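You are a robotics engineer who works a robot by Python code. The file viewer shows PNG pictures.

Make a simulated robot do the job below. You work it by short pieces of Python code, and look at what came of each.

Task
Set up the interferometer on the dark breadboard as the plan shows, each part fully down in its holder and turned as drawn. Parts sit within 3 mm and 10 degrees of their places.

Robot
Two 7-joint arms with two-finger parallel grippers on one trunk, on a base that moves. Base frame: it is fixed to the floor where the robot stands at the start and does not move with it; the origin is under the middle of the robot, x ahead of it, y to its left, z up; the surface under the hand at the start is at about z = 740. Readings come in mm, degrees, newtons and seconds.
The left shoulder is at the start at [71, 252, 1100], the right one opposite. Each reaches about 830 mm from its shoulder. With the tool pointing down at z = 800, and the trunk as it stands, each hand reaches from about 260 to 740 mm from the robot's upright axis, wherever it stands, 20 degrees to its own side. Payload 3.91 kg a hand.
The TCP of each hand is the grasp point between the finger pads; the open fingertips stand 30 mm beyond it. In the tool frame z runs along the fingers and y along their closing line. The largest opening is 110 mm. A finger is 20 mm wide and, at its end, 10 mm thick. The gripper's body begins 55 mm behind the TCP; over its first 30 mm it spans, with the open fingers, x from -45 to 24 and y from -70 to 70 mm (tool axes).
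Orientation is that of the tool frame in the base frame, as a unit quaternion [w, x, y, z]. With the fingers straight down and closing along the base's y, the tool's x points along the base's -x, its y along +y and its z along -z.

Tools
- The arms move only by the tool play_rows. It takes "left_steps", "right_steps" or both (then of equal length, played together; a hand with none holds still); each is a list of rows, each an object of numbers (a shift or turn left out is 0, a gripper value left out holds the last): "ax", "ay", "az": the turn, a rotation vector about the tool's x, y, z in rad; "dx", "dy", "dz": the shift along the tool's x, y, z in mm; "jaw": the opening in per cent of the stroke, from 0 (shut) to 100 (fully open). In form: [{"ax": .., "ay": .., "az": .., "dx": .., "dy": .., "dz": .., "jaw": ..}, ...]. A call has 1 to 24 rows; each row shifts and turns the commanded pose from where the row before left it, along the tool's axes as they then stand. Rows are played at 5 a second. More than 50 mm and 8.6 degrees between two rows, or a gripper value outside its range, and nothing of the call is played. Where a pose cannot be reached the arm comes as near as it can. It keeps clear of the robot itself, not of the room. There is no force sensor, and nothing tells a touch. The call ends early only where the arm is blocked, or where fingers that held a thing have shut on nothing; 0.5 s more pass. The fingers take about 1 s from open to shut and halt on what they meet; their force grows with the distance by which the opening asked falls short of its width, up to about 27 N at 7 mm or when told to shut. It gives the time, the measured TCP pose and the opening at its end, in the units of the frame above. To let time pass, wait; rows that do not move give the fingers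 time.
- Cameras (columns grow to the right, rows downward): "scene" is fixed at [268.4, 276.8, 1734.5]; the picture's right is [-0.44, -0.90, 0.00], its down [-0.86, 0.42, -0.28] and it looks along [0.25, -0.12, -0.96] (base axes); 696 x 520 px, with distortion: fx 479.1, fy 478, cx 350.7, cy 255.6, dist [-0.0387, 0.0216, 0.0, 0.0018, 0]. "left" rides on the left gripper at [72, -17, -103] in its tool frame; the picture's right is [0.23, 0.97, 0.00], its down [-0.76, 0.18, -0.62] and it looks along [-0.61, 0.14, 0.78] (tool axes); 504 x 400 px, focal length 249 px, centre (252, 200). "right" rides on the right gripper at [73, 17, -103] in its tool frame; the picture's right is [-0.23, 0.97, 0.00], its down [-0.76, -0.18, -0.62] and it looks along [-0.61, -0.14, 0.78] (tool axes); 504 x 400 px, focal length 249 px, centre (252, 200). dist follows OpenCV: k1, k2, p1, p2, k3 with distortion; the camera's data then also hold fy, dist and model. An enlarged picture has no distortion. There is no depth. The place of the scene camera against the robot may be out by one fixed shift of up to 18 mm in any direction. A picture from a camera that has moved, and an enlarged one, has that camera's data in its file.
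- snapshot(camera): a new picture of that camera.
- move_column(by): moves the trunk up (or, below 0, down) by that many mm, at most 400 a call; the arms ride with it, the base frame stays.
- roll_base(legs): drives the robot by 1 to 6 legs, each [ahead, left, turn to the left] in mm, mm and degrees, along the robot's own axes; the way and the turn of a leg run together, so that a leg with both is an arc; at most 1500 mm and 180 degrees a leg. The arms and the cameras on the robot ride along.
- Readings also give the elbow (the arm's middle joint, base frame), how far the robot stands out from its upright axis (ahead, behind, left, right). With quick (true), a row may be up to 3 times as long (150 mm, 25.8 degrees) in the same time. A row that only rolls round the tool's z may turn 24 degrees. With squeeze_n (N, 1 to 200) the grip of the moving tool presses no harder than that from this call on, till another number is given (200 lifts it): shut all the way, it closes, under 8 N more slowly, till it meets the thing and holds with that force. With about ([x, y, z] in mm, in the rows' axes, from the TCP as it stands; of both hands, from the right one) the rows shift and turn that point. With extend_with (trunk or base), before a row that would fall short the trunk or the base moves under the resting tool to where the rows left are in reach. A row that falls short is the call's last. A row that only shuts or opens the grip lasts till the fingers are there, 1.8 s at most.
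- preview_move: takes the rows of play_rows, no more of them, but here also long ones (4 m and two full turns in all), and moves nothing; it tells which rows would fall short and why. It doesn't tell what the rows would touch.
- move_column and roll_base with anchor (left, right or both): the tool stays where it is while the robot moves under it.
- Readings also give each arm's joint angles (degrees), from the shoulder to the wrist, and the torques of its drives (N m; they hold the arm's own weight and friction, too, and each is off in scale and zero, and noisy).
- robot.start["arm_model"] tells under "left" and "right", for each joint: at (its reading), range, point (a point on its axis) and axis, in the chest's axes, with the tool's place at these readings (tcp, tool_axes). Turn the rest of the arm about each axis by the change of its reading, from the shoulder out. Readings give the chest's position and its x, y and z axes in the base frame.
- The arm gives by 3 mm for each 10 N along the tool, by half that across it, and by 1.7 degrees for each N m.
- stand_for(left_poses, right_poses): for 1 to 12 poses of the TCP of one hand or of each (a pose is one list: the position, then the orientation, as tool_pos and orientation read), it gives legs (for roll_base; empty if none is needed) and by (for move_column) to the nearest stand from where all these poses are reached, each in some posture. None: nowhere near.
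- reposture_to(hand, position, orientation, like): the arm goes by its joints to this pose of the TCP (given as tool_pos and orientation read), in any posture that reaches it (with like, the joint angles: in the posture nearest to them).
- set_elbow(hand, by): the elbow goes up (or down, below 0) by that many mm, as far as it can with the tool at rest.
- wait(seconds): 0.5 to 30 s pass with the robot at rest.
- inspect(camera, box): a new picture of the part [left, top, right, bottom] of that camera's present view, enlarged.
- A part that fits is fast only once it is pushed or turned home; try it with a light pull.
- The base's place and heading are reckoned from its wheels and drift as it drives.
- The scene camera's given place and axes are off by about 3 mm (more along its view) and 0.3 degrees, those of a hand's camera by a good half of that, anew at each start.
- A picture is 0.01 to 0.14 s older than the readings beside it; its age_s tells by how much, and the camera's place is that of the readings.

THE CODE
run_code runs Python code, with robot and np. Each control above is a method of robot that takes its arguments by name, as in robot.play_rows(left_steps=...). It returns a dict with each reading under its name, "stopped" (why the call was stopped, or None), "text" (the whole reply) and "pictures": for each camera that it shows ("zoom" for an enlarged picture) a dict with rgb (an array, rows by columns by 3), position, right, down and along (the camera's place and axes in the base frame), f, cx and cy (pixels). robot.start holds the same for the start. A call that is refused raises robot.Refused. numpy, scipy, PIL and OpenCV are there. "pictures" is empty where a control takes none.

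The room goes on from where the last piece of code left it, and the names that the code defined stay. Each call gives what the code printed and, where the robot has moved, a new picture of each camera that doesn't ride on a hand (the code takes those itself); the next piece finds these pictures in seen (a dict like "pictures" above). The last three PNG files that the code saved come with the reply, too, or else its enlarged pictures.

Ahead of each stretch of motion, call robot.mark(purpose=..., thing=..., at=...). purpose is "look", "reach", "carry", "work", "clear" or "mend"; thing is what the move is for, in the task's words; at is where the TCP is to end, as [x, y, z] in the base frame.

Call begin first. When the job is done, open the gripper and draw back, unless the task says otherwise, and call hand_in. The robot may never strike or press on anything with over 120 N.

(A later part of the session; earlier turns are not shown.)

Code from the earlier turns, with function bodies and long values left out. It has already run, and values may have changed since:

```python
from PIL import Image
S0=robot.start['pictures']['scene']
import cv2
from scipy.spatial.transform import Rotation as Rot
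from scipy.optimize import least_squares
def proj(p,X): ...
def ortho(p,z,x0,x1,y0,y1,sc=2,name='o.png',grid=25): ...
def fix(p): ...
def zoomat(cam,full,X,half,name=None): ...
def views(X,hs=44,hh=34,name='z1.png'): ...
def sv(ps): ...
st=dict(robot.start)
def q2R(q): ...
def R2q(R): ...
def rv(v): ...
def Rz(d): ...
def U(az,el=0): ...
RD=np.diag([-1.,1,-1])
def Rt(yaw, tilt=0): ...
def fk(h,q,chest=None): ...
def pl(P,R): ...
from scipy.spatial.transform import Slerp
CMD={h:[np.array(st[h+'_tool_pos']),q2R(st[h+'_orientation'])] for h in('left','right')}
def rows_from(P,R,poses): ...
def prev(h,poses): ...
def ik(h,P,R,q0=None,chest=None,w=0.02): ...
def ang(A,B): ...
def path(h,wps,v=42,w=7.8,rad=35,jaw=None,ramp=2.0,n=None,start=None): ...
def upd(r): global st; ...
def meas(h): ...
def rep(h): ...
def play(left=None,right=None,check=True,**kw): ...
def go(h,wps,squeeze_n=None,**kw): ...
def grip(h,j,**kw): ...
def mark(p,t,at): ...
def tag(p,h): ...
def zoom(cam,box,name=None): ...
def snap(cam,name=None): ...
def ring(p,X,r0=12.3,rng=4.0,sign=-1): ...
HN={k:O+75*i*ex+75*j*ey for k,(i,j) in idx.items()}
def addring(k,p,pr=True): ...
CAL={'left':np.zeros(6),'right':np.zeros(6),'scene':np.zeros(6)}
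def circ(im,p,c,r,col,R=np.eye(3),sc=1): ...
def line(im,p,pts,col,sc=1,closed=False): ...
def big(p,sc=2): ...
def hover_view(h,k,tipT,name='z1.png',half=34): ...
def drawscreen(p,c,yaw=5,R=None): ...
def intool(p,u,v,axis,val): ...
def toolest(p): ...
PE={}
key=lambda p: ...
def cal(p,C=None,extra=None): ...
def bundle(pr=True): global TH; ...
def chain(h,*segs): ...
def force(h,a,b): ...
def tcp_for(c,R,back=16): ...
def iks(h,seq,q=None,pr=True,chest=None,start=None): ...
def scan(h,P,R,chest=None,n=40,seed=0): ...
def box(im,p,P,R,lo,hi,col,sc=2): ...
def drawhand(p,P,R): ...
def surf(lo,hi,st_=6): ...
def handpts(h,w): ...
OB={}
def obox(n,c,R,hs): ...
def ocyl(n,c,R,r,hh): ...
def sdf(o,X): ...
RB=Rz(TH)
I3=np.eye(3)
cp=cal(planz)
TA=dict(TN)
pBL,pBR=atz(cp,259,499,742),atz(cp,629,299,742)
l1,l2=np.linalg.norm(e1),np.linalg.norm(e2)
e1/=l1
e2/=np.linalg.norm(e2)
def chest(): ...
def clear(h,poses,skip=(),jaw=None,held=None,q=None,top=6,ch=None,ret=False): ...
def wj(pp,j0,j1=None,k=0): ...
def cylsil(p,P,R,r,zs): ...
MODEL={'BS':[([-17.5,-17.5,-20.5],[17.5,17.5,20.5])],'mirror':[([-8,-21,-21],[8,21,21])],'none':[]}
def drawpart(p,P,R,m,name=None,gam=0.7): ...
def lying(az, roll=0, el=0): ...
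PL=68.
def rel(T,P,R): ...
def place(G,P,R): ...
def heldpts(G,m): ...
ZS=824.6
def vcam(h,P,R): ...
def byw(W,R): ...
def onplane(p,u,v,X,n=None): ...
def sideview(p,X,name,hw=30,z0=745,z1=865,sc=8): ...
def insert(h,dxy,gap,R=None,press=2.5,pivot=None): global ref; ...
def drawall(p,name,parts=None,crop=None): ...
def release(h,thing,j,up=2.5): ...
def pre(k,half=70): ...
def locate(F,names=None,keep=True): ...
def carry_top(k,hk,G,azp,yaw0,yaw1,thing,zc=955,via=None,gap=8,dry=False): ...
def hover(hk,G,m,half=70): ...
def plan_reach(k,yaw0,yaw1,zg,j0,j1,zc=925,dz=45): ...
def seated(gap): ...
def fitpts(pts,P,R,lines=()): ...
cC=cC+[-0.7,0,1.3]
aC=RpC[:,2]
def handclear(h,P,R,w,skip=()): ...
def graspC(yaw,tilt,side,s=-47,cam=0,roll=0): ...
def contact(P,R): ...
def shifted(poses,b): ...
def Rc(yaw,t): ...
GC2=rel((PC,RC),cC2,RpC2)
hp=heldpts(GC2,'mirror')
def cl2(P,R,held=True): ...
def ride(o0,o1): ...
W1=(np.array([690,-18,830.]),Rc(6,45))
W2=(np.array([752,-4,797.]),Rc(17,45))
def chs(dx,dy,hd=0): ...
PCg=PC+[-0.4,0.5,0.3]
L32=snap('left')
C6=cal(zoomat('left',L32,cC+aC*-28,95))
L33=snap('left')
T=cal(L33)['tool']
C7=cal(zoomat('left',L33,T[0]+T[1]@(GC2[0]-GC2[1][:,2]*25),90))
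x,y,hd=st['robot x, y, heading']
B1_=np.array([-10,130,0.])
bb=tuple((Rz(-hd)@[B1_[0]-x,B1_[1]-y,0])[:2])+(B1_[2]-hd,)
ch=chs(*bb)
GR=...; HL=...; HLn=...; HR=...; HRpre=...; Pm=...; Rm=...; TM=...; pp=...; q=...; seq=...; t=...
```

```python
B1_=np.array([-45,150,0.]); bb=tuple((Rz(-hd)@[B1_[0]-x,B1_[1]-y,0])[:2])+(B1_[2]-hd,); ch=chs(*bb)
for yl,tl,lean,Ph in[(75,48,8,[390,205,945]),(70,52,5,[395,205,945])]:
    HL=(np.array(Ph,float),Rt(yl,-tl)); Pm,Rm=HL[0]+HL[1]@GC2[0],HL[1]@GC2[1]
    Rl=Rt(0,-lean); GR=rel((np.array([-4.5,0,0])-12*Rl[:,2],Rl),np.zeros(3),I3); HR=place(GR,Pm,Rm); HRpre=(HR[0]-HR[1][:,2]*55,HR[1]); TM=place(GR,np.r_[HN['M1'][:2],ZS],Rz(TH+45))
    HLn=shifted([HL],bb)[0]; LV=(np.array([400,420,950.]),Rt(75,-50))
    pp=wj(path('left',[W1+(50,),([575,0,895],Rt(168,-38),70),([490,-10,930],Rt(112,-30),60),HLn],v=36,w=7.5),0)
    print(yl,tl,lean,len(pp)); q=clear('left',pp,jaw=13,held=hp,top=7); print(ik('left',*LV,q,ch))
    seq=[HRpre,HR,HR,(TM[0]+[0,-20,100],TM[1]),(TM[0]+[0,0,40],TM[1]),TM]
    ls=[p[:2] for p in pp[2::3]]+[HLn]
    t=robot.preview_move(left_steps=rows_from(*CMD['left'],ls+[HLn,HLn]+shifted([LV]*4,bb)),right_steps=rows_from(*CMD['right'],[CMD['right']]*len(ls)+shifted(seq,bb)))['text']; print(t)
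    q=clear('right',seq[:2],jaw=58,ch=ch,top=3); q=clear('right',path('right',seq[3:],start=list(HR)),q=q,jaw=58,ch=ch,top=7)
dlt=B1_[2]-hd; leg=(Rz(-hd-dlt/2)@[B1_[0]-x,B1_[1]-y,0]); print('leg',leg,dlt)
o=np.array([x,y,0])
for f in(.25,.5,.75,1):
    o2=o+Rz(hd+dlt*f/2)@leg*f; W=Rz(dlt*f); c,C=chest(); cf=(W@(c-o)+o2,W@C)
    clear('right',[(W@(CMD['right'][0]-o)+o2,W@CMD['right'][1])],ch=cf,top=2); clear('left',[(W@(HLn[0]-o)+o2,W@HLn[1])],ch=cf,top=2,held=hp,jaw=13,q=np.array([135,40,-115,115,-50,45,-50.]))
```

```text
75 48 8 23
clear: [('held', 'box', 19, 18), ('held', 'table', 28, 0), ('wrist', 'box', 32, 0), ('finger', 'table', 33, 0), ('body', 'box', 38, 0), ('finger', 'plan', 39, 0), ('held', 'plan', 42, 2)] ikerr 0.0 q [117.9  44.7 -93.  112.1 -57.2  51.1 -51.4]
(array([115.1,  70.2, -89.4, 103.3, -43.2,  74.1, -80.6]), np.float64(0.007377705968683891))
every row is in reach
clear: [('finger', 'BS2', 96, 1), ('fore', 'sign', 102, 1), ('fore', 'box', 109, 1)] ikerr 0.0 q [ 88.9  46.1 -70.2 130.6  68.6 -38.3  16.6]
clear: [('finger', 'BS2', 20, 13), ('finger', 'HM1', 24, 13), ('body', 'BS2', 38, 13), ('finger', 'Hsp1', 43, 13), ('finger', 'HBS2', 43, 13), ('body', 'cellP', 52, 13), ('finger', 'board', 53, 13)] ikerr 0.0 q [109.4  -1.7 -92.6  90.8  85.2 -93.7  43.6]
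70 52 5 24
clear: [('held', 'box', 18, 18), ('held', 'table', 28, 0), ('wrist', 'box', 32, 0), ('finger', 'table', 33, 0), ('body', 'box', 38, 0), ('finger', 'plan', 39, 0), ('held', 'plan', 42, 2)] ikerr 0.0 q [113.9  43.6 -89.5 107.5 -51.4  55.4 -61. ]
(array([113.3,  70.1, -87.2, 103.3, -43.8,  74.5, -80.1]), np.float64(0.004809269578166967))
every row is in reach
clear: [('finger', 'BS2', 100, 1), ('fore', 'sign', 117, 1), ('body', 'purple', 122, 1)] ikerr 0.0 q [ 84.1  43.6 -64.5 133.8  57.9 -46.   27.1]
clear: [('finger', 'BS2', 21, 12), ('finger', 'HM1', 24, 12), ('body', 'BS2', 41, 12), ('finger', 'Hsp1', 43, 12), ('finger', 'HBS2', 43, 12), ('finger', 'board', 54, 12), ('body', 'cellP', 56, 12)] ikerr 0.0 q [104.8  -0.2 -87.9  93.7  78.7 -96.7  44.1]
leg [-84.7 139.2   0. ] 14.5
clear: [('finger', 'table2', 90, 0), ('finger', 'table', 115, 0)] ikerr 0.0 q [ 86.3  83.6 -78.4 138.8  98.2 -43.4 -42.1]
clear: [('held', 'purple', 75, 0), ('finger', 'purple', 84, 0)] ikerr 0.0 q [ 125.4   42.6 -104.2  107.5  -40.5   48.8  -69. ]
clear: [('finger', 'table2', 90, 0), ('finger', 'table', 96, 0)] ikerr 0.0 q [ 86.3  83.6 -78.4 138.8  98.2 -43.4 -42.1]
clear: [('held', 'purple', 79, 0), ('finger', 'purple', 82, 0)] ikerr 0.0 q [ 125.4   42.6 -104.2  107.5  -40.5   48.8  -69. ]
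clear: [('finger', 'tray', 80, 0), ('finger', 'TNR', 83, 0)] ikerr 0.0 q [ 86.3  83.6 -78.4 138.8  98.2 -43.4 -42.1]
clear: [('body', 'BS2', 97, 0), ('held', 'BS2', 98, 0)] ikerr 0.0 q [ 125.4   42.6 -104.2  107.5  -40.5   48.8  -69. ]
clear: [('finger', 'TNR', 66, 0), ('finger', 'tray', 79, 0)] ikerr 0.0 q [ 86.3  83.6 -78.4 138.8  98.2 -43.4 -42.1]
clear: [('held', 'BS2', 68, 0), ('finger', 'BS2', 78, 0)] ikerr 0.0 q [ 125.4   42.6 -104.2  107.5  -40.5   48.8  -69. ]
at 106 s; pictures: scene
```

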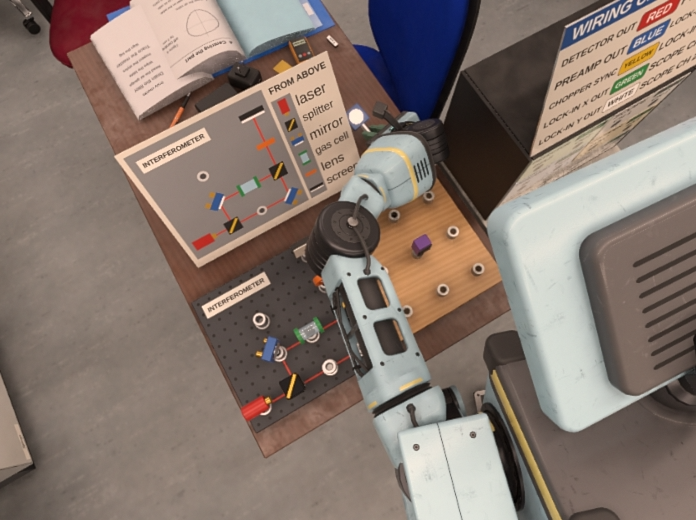

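```python
HL=(np.array([390,230,945.]),Rt(72,-50)); HLn=shifted([HL],bb)[0]
pp=wj(path('left',[W1+(50,),([575,5,900],Rt(168,-38),70),([495,15,935],Rt(112,-30),60),HLn],v=36,w=7.6),0)
o_,q,e=clear('left',pp,jaw=13,held=hp,top=5,ret=True); print(len(pp),o_); assert o_[0][1][0]>22
mark('carry','mirror',HL[0]); play(left=pp)
r=robot.roll_base(legs=[[-85,139,14.5]]); upd(r); print(r['stopped'],st['robot x, y, heading'])
for h in CMD: CMD[h]=list(meas(h)); rep(h)
L34=snap('left'); z=cal(L34); T=z['tool']; im=drawpart(z,T[0]+T[1]@GC2[0],T[1]@GC2[1],'mirror')
for t in TA: circ(im,z,TA[t],12,(255,255,0),sc=2)
circ(im,z,HN['M1'],12.5,(255,255,0),sc=2); Image.fromarray(im).save('z1.png')
R3=snap('right'); z=cal(R3); im=big(z)
for t in ['M1','sp1']: circ(im,z,HN[t],12.5,(255,255,0),sc=2)
Image.fromarray(im).save('z2.png')
```

```text
23 [(('held', 'table'), (np.float64(27.693965088053453), 0)), (('wrist', 'box'), (np.float64(32.15086576217681), 0)), (('finger', 'table'), (np.float64(32.78898727497312), 0)), (('body', 'box'), (np.float64(38.48966044256855), 0)), (('finger', 'plan'), (np.float64(38.537255413852506), 0))]
left t 111.2 pos [462.9 -30.5 944.9] err [ 0.2 -0.2 -0.1] rot err [-0.3 -0.1 -0. ] jaw 11.7 
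  q [119.4, 47.9, -95.3, 110.8, -49.8, 53.1, -61.5] tq [17.25, 0.66, 6.88, 0.28, 0.7, -0.68, -0.01] elbow [444.9, 385.1, 1097.1] chest [72.5, -12.6, 1110.3]  
None [-39.7, 146.7, 0.1]
left t 113.4 pos [393.9 226.5 945.6] err [0. 0. 0.] rot err [0. 0. 0.] jaw 11.7 
  q [119.4, 47.8, -95.3, 110.7, -49.9, 53.1, -61.3] tq [16.56, 0.61, 6.62, 0.2, 0.74, -0.65, -0.09] elbow [274.0, 623.4, 1095.8] chest [11.0, 145.7, 1110.0]  
right t 113.4 pos [287.1 -73.3 857.9] err [0. 0. 0.] rot err [0. 0. 0.] jaw 109.9 
  q [86.5, 83.7, -78.2, 138.7, 98.8, -43.6, -42.5] tq [7.68, 6.1, 7.14, 2.25, 0.11, 0.18, 0.15] elbow [85.0, -434.6, 1069.2] chest [11.0, 145.7, 1110.0]
at 113 s; pictures: scene, z1.png, z2.png
```

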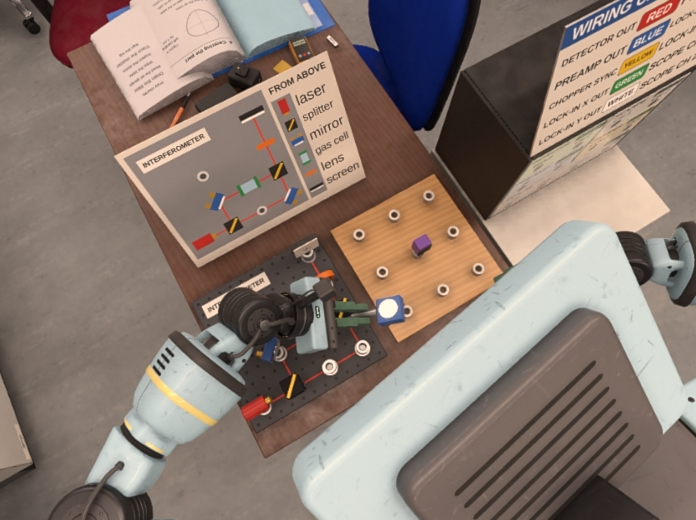

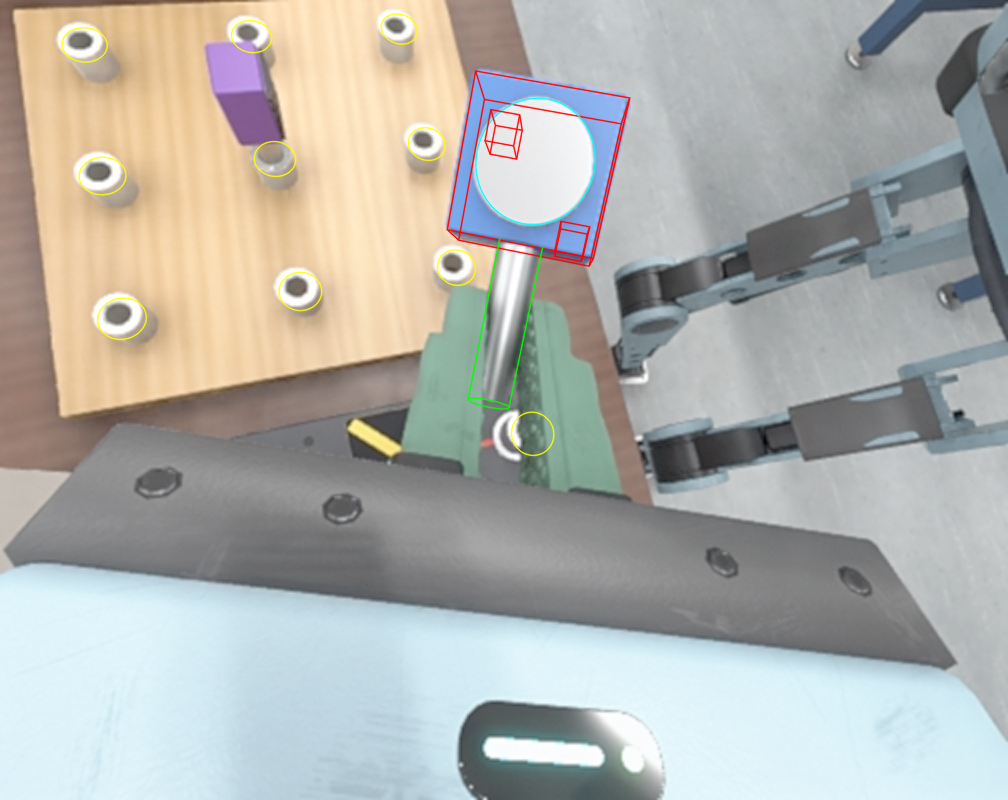

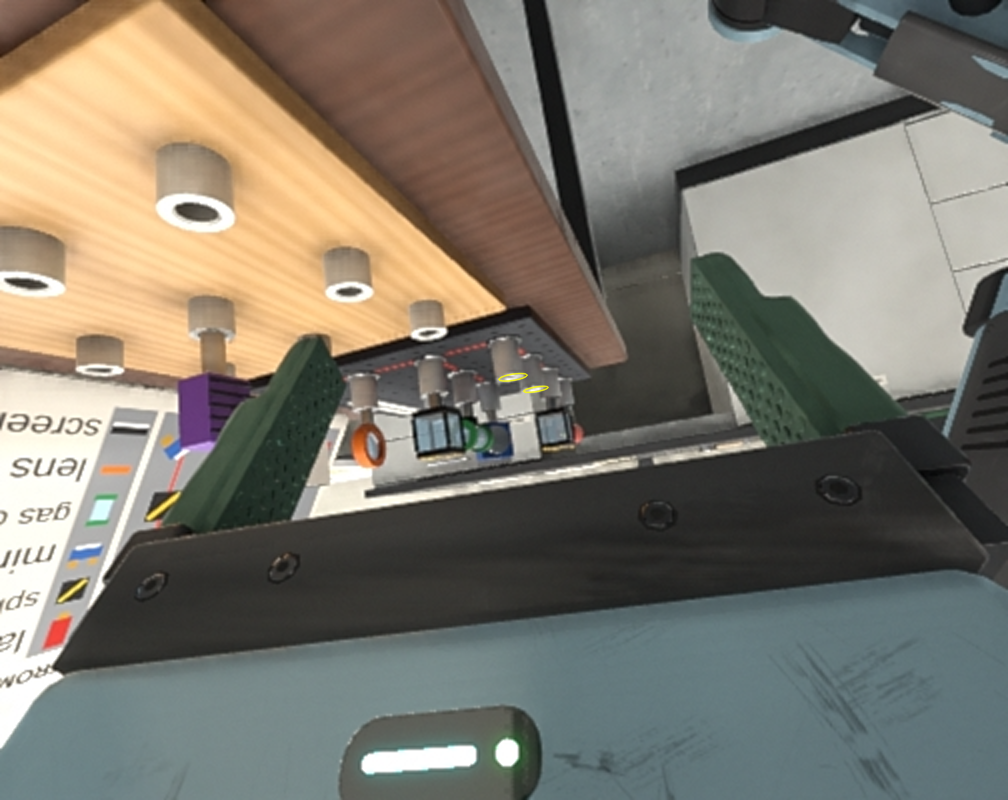

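```python
T0=cal(L34)['tool']; Pm,Rm=T0[0]+T0[1]@GC2[0],T0[1]@GC2[1]
z=cal(L34); dd=[]
for k in['NL','NM','NR','ML','FM','FL']:
    c,r,e=ring(cal(zoomat('left',L34,TA[k],34)),TA[k]+[1.5,-2,0],12,3); dd.append(TA[k]-c); print(k,TA[k]-c,round(r,2),round(e,2))
DRIFT=np.median(dd,0); print('drift',DRIFT)
GR=(np.array([-4.5,0,12.]),RD.copy()); HR=place(GR,Pm,Rm); HRpre=(HR[0]-HR[1][:,2]*55,HR[1])
pr=wj(path('right',[HRpre],v=35,w=7),62); clear('right',pr,top=3); print(prev('right',pr+[HR])['text'])
mark('reach','mirror',HR[0]); play(right=pr)
R4=snap('right','z3.png'); D1=cal(zoomat('right',R4,Pm,60)); drawpart(D1,Pm,Rm,'mirror','z1.png')
D2=cal(zoomat('scene',S0,Pm,43)); drawpart(D2,Pm+DRIFT,Rm,'mirror','z2.png');
```

```text
NL [-1.5  2.7  0. ] 11.95 0.05
NM [-1.5  2.8  0. ] 11.99 0.05
NR [-1.7  2.6  0. ] 12.0 0.05
ML [-1.6  2.7  0. ] 11.97 0.05
FM [-1.9  2.6  0. ] 12.03 0.03
FL [-1.8  2.6  0. ] 12.02 0.0
drift [-1.7  2.7  0. ]
clear: [('finger', 'TNR', 77, 0), ('finger', 'tray', 82, 0), ('finger', 'table', 93, 0)] ikerr 0.0 q [ 84.4  53.  -66.2 139.   59.2 -34.   25.7]
every row is in reach
right t 115.6 pos [352.8 105.7 965.9] err [-0.9  0.2  1.2] rot err [0.  0.1 0.3] jaw 62.0 
  q [86.6, 53.5, -68.3, 138.6, 59.7, -32.6, 25.9] tq [13.02, 2.81, 8.05, 2.73, -0.27, 0.48, 0.15] elbow [218.4, -356.9, 990.3] chest [10.9, 145.6, 1110.4]
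at 116 s; pictures: scene, z3.png, z1.png, z2.png
```

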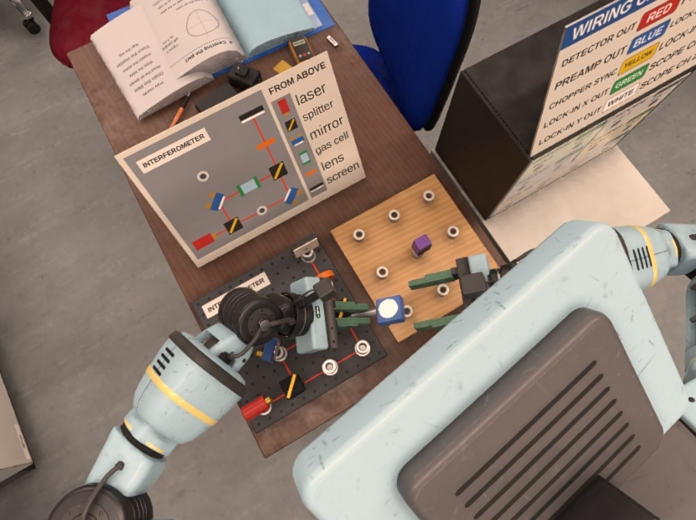

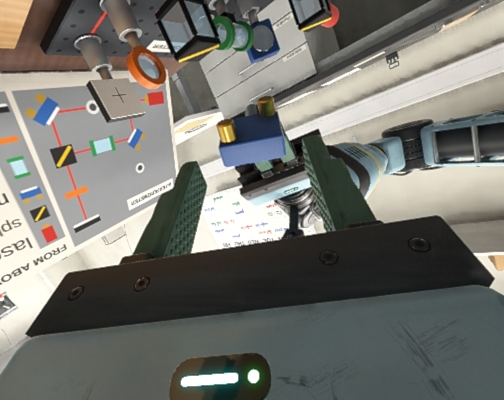

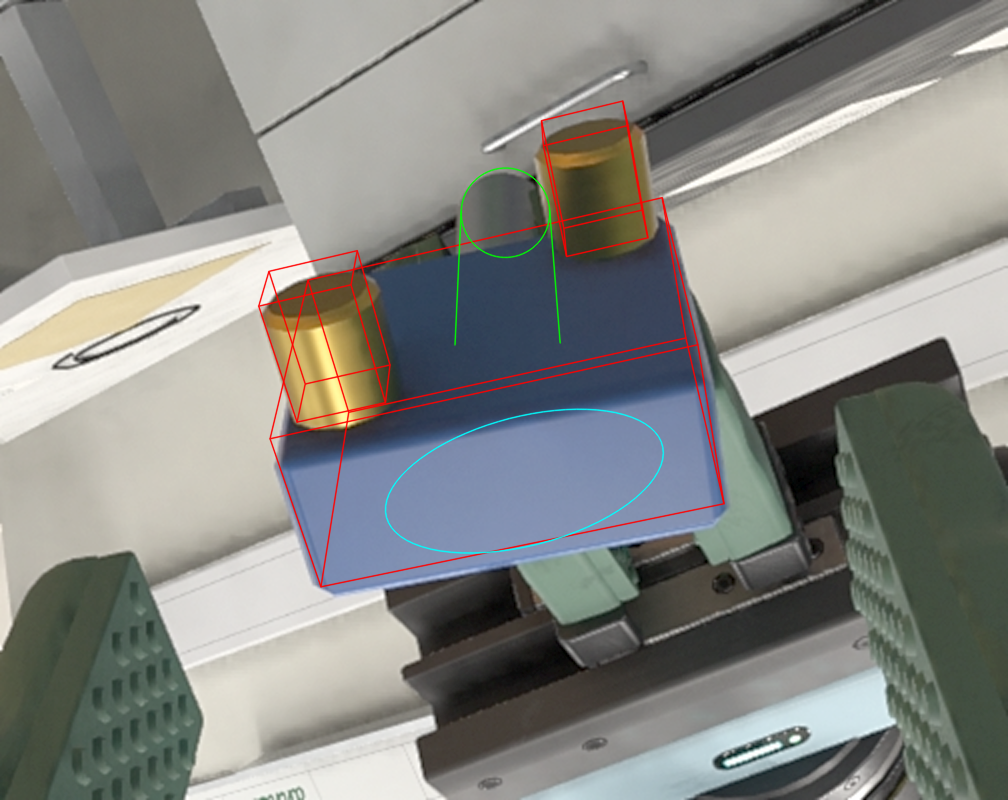

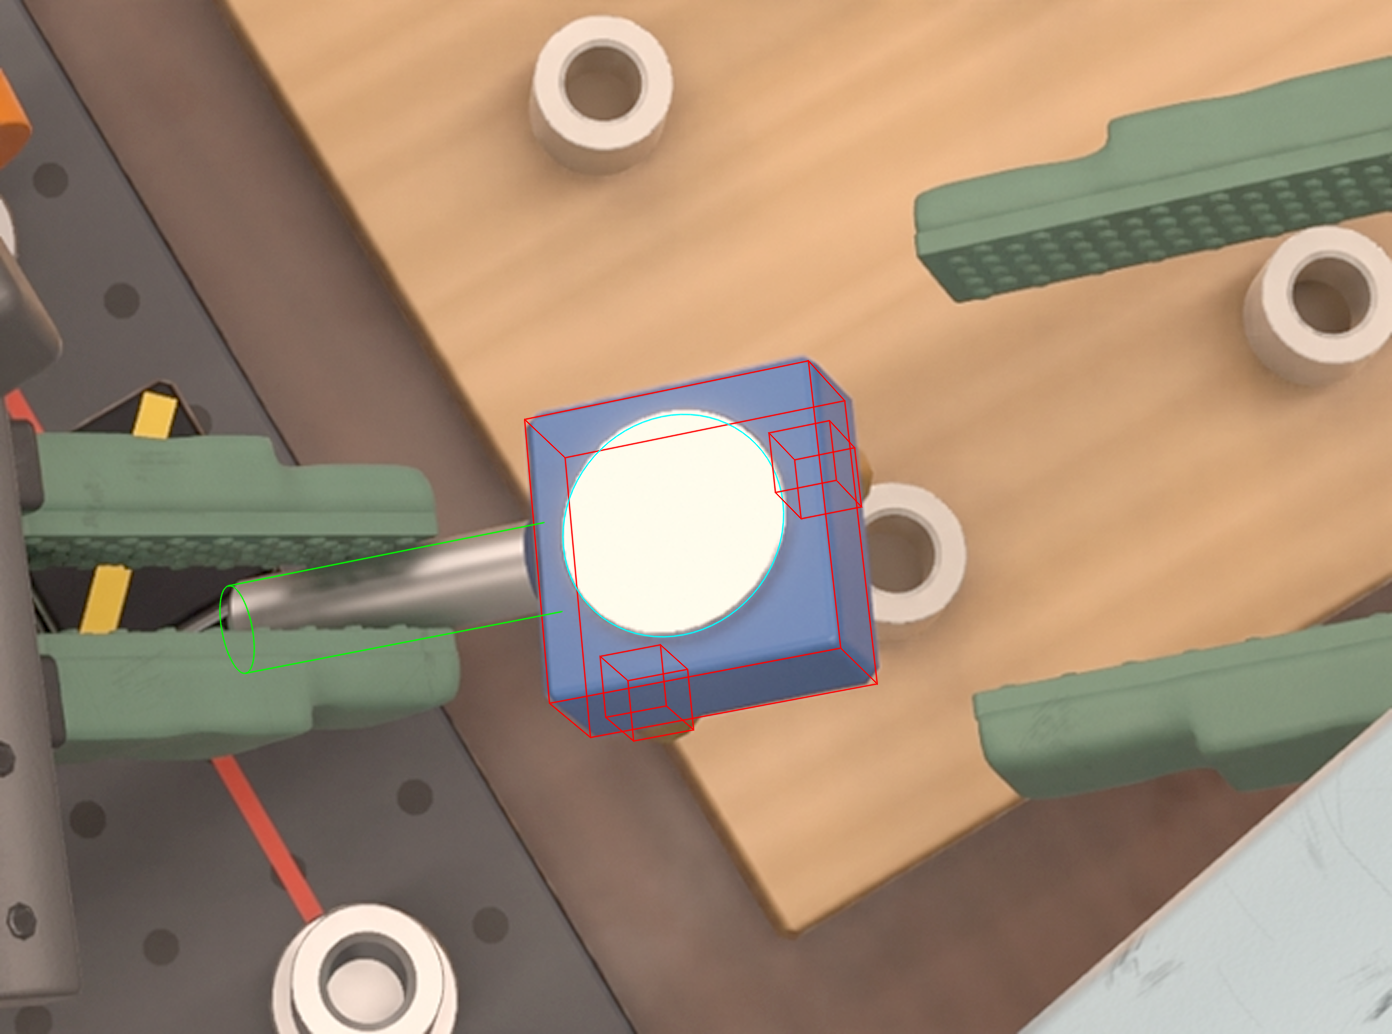

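```python
f1,f2=intool(D1,66.5,276.3,2,30),intool(D1,419,201,2,30); print(f1,f2,intool(D1,101.5,360,2,30))
off=(f1+f2)/2-[10,0,30]; print('right cam offset',off); assert np.abs(off).max()<3
Rm2=Rm@rv([0,np.radians(1.4),0]); Pm2=Pm+Rm@[1.7,0,0]
TR=D1['tool']; corr=(CMD['right'][0]-TR[0])-TR[1]@off
HR=place(GR,Pm2,Rm2); print('corr',corr); HR=(HR[0]+corr,HR[1])
CAL['right']=CAL['right']-np.r_[off,0,0,0]
mark('reach','mirror',HR[0]); ref=dict(st)
play(right=wj(path('right',[HR],v=18),58)); grip('right',0); print(force('left',ref,st))
R5=snap('right'); TR=cal(R5)['tool']; D3=cal(zoomat('right',R5,TR[0]+TR[1]@[0,0,25],75)); drawpart(D3,TR[0]+TR[1]@GR[0],TR[1]@GR[1],'mirror','z1.png'); zoomat('scene',S0,Pm,43,'z2.png');
```

```text
[  8.8 -33.   30. ] [ 8.9 30.7 30. ] [-10.2 -33.1  30. ]
right cam offset [-1.2 -1.2  0. ]
corr [-1.   0.3 -2.1]
right t 117.1 pos [368.3 156.1 945.7] err [-0.8  1.2  1.4] rot err [ 0.1 -0.  -0.2] jaw 58.2 
  q [84.9, 41.8, -69.4, 132.4, 51.6, -38.2, 29.9] tq [13.62, 2.12, 7.97, 3.43, -0.24, 0.64, 0.14] elbow [252.7, -306.7, 958.0] chest [10.9, 145.7, 1110.4]  
right t 118.1 pos [368.6 156.  945.5] err [-0.5  1.1  1.2] rot err [ 0.1  0.1 -0.1] jaw 43.9 
  q [84.9, 41.8, -69.4, 132.4, 51.6, -38.2, 29.9] tq [14.15, 2.05, 8.05, 3.37, -0.22, 0.58, 0.1] elbow [252.7, -306.7, 958.0] chest [10.9, 145.7, 1110.4]  
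[-1.  -0.3 -0.5]
at 118 s; pictures: scene, z1.png, z2.png
```

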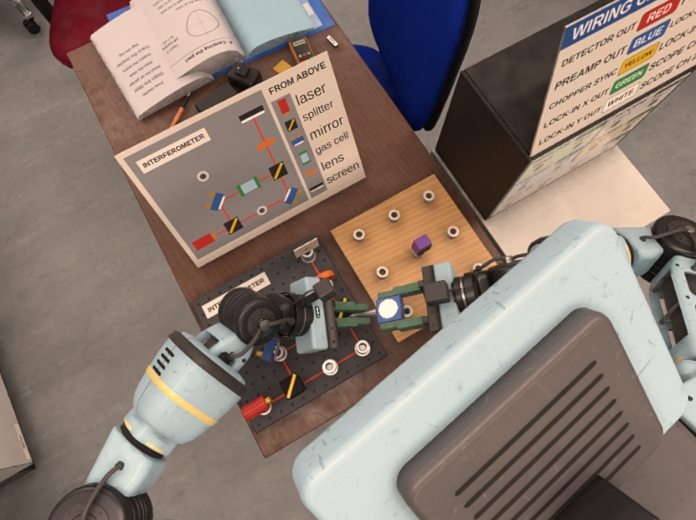

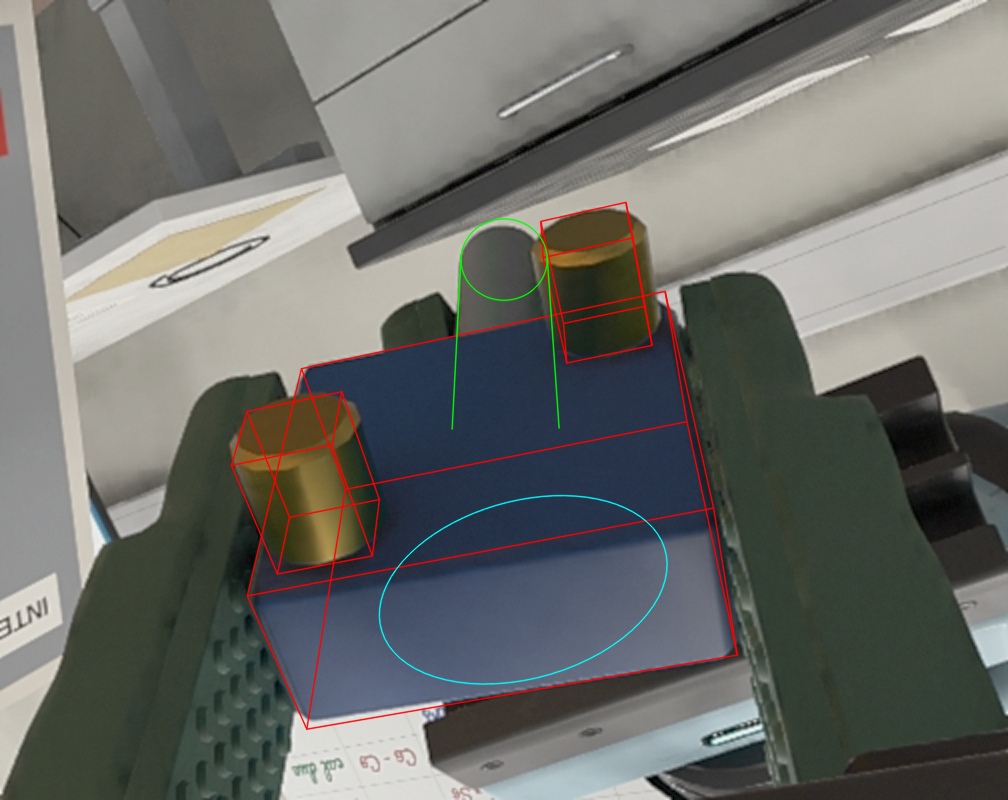

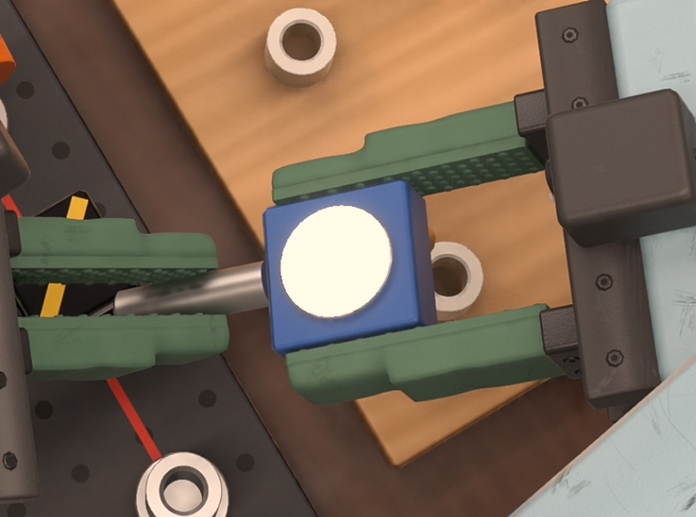

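```python
GR=(np.array([-5.0,0,11.5]),RD.copy())
TM=place(GR,np.r_[HN['M1'][:2],ZS]-DRIFT,Rz(TH+45)); P0,R0_=CMD['left']; LV=(np.array([400,420,960.]),Rt(75,-52))
pr=path('right',[((CMD['right'][0]+TM[0])/2*[1,1,0]+[0,0,935],Slerp([0,1],Rot.from_matrix([CMD['right'][1],TM[1]]))(.6).as_matrix(),60),(TM[0]+[0,0,62],TM[1],20),(TM[0]+[0,0,39.4],TM[1])],v=35,w=7.5)
pr=wj([tuple(CMD['right'])]*2+pr,0)
pp=wj(path('left',[(P0-R0_[:,2]*45,R0_,25),LV],n=10),40); pp+= [pp[-1]]*(len(pr)-len(pp))
clear('left',pp,top=4); clear('right',pr,jaw=44,held=heldpts(GR,'mirror'),top=6)
t=robot.preview_move(left_steps=rows_from(*CMD['left'],pp+[pp[-1]]),right_steps=rows_from(*CMD['right'],pr+[TM]))['text']; print(len(pr),t); assert 'every' in t
mark('clear','mirror',LV[0]); grip('left',40)
mark('carry','mirror',TM[0]); play(left=pp,right=pr)
R6=snap('right'); PE[key(R6)]=np.r_[DRIFT,0,0,0]; TR=cal(R6)['tool']; D4=cal(zoomat('right',R6,TR[0]+TR[1]@[0,0,50],60)); im=drawpart(D4,TR[0]+TR[1]@GR[0],TR[1]@GR[1],'mirror')
circ(im,D4,HN['M1'],12.5,(255,255,0),sc=2); circ(im,D4,HN['M1']-[0,0,33],16,(255,255,0),sc=2); Image.fromarray(im).save('z1.png'); print('tip-holder',TR[0]+TR[1]@(GR[0]+[0,0,PL])-HN['M1'])
L35=snap('left'); PE[key(L35)]=np.r_[DRIFT,0,0,0]; D5=cal(zoomat('left',L35,HN['M1']+[0,0,25],40)); im=drawpart(D5,TR[0]+TR[1]@GR[0],TR[1]@GR[1],'mirror'); circ(im,D5,HN['M1'],12.5,(255,255,0),sc=2); Image.fromarray(im).save('z2.png'); sideview(D5,HN['M1'],'z3.png',z1=885,sc=7);
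```

```text
clear: [('finger', 'BS2', 76, 0), ('finger', 'M2', 88, 9), ('finger', 'BS1', 89, 8), ('finger', 'cellP', 98, 6)] ikerr 0.0 q [118.1  71.1 -92.  103.4 -40.   74.3 -81.8]
clear: [('held', 'HM1', 8, 13), ('held', 'BS2', 29, 8), ('finger', 'BS2', 30, 13), ('held', 'board', 44, 13), ('held', 'HBS2', 53, 13), ('held', 'table', 56, 13)] ikerr 0.0 q [108.8   2.  -85.6 100.1  79.9 -95.8  47.8]
14 every row is in reach
left t 118.9 pos [393.8 226.5 945.6] err [-0.1  0.   0. ] rot err [ 0.   0.  -0.1] jaw 39.8 
  q [119.3, 47.8, -95.3, 110.7, -49.9, 53.1, -61.4] tq [15.72, 1.15, 6.24, 0.04, 0.57, -0.43, -0.09] elbow [274.0, 623.4, 1095.8] chest [10.9, 145.7, 1110.4]  
left t 122.8 pos [400.  419.8 959.8] err [ 0.  -0.2 -0.2] rot err [ 0.  -0.1 -0.5] jaw 39.8 
  q [117.0, 70.8, -90.7, 103.0, -40.4, 74.8, -81.9] tq [13.38, 0.93, 6.3, -0.15, 0.79, -0.18, -0.06] elbow [162.1, 701.5, 1094.3] chest [9.9, 144.8, 1111.0]  
right t 122.8 pos [348.4 219.2 877.6] err [ 0.8 -0.4  2.1] rot err [-0.1  0.2  0.1] jaw 43.9 
  q [109.3, 2.0, -85.8, 99.5, 80.6, -95.4, 47.2] tq [18.83, -0.78, 9.95, 1.64, 0.04, -0.34, 0.12] elbow [356.4, -88.1, 1042.9] chest [9.9, 144.8, 1111.0]  
tip-holder [ 0.1 -0.2  9.9]
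right of picture = [-0.95, 0.31, 0.0] centre col 210 px/mm 7
at 123 s; pictures: scene, z1.png, z2.png, z3.png
```

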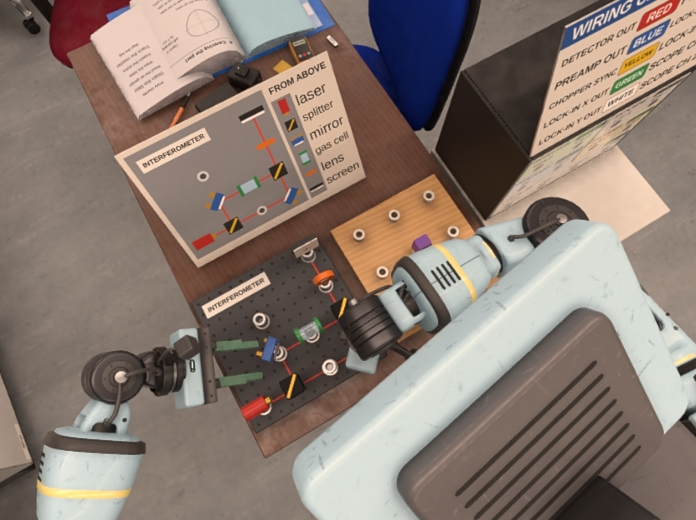

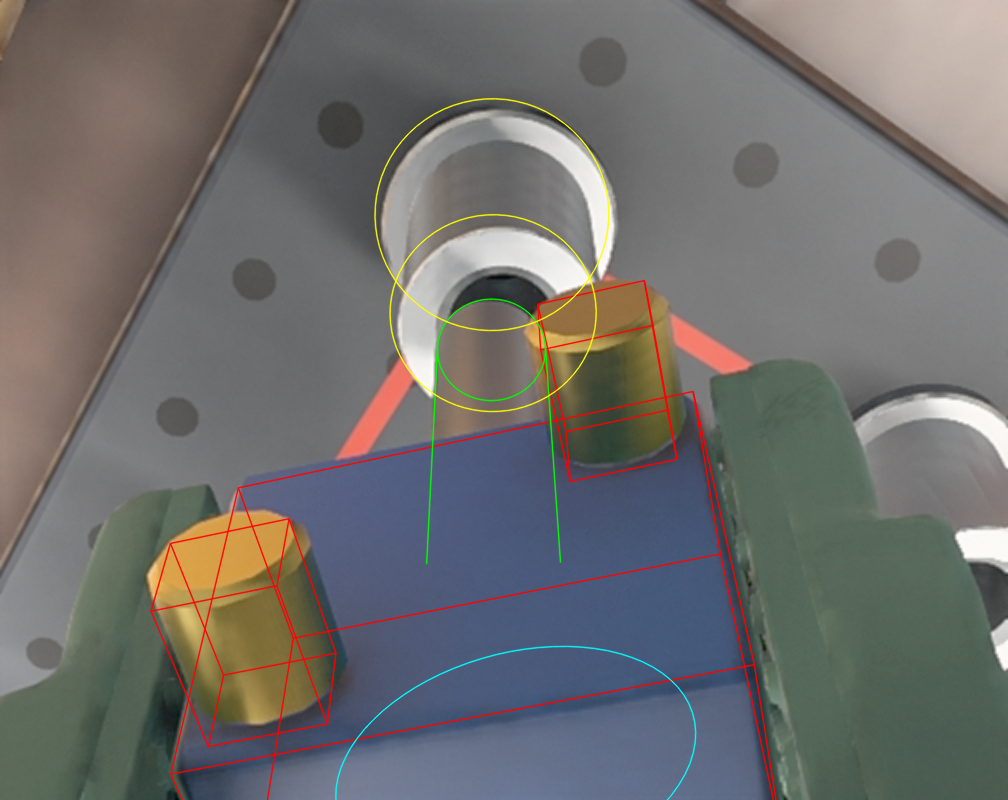

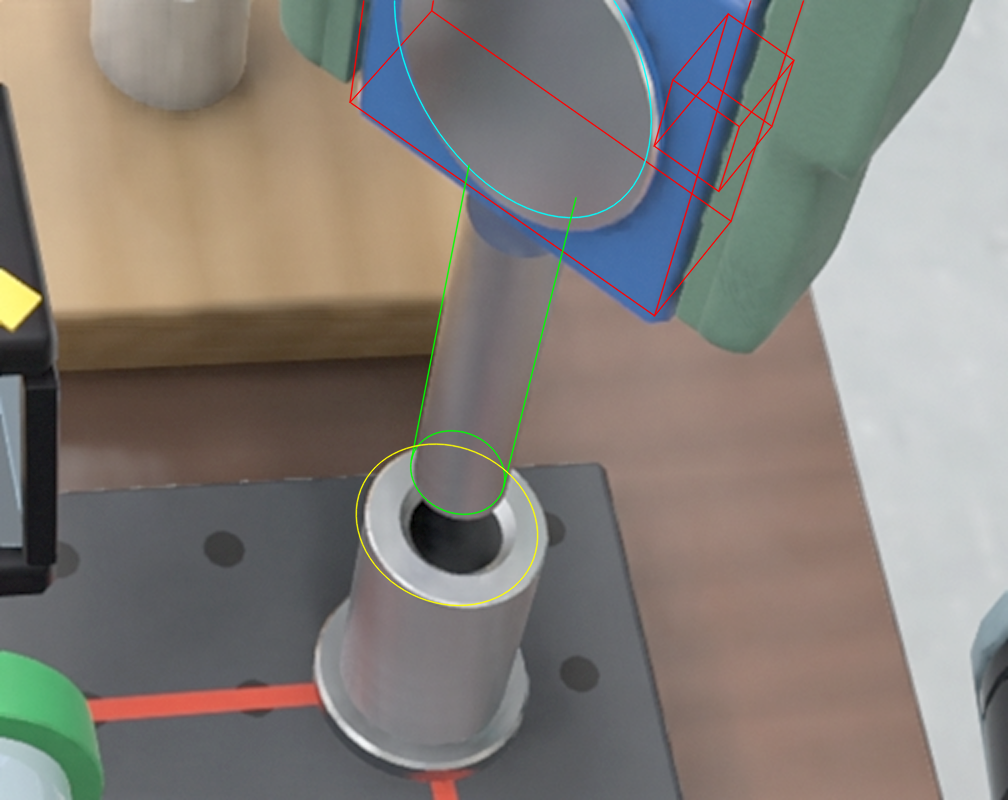

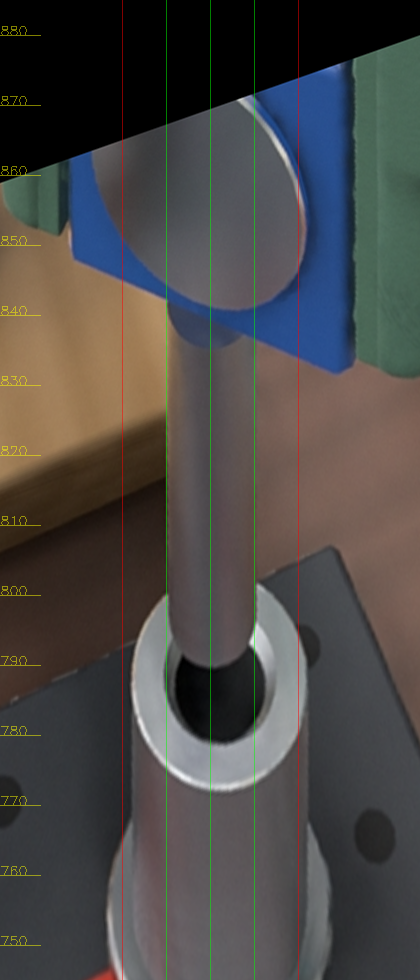

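```python
H=HN['M1']; tipm=TR[0]+TR[1]@(GR[0]+[0,0,PL])
ms=[(D4,proj(D4,tipm)+[0,0]-proj(D4,H)-np.array([3.5,5.5])),(D5,proj(D5,tipm)+[.5,2]-proj(D5,H)-np.array([4,1.5]))]
s=least_squares(lambda d:np.concatenate([proj(p,H+d)-proj(p,H)-m for p,m in ms]),[0,0,8]); print(s.x,s.fun)
assert np.abs(s.x[:2]).max()<2.5 and 6<s.x[2]<12
mark('carry','mirror',TM[0]-np.r_[s.x[:2],0]); insert('right',-s.x[:2],round(float(s.x[2]),1))
L36=snap('left'); PE[key(L36)]=np.r_[DRIFT,0,0,0]; D6=cal(zoomat('left',L36,HN['M1']+[0,0,25],45,'z1.png'))
```

```text
[ 0.4 -1.3  8.1] [-0.9  0.4  1.   0.5]
right t 124.7 pos [347.3 221.2 838. ] err [0.1 0.3 4.5] rot err [0.2 0.1 0.1] jaw 43.8 
  q [105.8, 2.1, -88.9, 98.6, 76.4, -92.4, 46.5] tq [14.42, -0.39, 6.38, 1.51, -0.04, -0.25, 0.16] elbow [353.2, -87.9, 1019.1] chest [9.4, 144.7, 1111.1]  
force [ 0.2 -0.7 11.7] sank 39.6 expected 39.5
at 125 s; pictures: scene, z1.png
```

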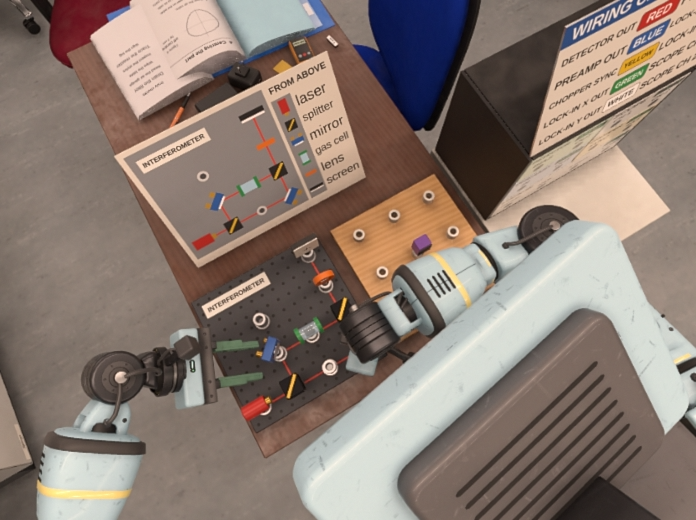

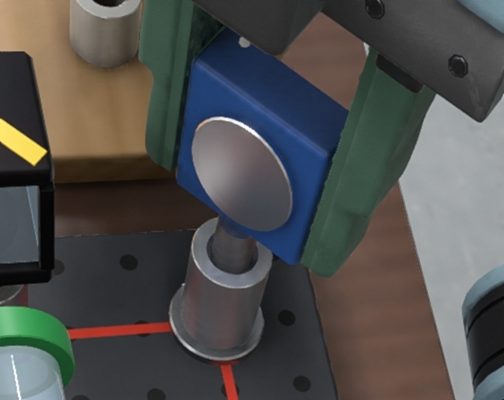

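```python
obox('M1',np.r_[HN['M1'][:2],ZS]+Rz(TH+45)@[-9,0,0],Rz(TH+45),[16,22,22])
P0,R0_=CMD['right']; END=(np.array([335,70,940.]),Rt(62,28))
pr=wj(path('right',[(P0+[0,0,85],R0_,30),END],start=[P0+[0,0,4],R0_],v=38),60,100,4); clear('right',pr,top=6)
t=prev('right',pr)['text']; assert 'every' in t,t
release('right','mirror',60,4); mark('clear','mirror',END[0]); play(right=pr)
MODEL['screen']=[([-7,-27,-25],[7,27,27])]
FIN={k:[np.r_[HN[k][:2],ZS],Rz(TH+a),m] for k,a,m in[('laser',270,'laser'),('BS1',0,'BS'),('BS2',0,'BS'),('M1',45,'mirror'),('M2',225,'mirror'),('cell',90,'cell'),('lens',0,'lens'),('screen',0,'screen')]}
SF=cal(zoomat('scene',S0,[440,325,820],105)); drawall(SF,'z1.png',FIN)
S,Tt_=np.meshgrid(np.arange(275,-50,-.5),np.arange(275,-50,-.5)); Pn=np.r_[HN['M1'][:2],835]+Tt_[...,None]*RB[:,0]+S[...,None]*RB[:,1]; uv=proj(SF,Pn).astype(np.float32); a=cv2.remap(SF['rgb'],uv[...,0],uv[...,1],cv2.INTER_CUBIC)
S,Tt_=np.meshgrid(np.linspace(l1,l1-300,650),np.linspace(300,0,650)); uv=proj(cp,pBR+S[...,None]*e1+Tt_[...,None]*e2).astype(np.float32); b=cv2.remap(cp['rgb'],uv[...,0],uv[...,1],cv2.INTER_CUBIC)
Image.fromarray(np.hstack([a,b])).save('z2.png')
R7=snap('right'); PE[key(R7)]=np.r_[DRIFT,0,0,0]; D7=cal(zoomat('right',R7,[410,300,810],85)); drawall(D7,'z3.png',FIN)
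```

```text
clear: [('finger', 'M1', 6, 0), ('finger', 'BS2', 23, 0), ('finger', 'HM1', 32, 0), ('finger', 'HBS2', 46, 0), ('finger', 'Hsp1', 47, 0), ('body', 'BS2', 54, 0)] ikerr 0.0 q [104.5  42.3 -72.7 138.5  72.9 -79.1  32.1]
right t 125.5 pos [347.4 220.6 838.9] err [ 0.2 -0.3  1.4] rot err [0.2 0.1 0.1] jaw 59.7 
  q [105.9, 2.1, -88.8, 98.7, 76.5, -92.5, 46.6] tq [18.05, -1.84, 9.7, 1.68, 0.01, -0.31, 0.09] elbow [353.2, -87.9, 1019.1] chest [9.8, 144.8, 1111.0]  
right t 128.1 pos [334.   69.1 941.1] err [-1.  -0.9  1.1] rot err [-0.  -0.1 -0. ] jaw 99.7 
  q [105.4, 42.7, -72.9, 138.7, 73.6, -78.8, 32.1] tq [15.17, 0.84, 7.85, 0.24, -0.32, 0.02, 0.13] elbow [282.9, -312.2, 1042.1] chest [9.9, 145.8, 1110.6]
at 128 s; pictures: scene, z1.png, z2.png, z3.png
```

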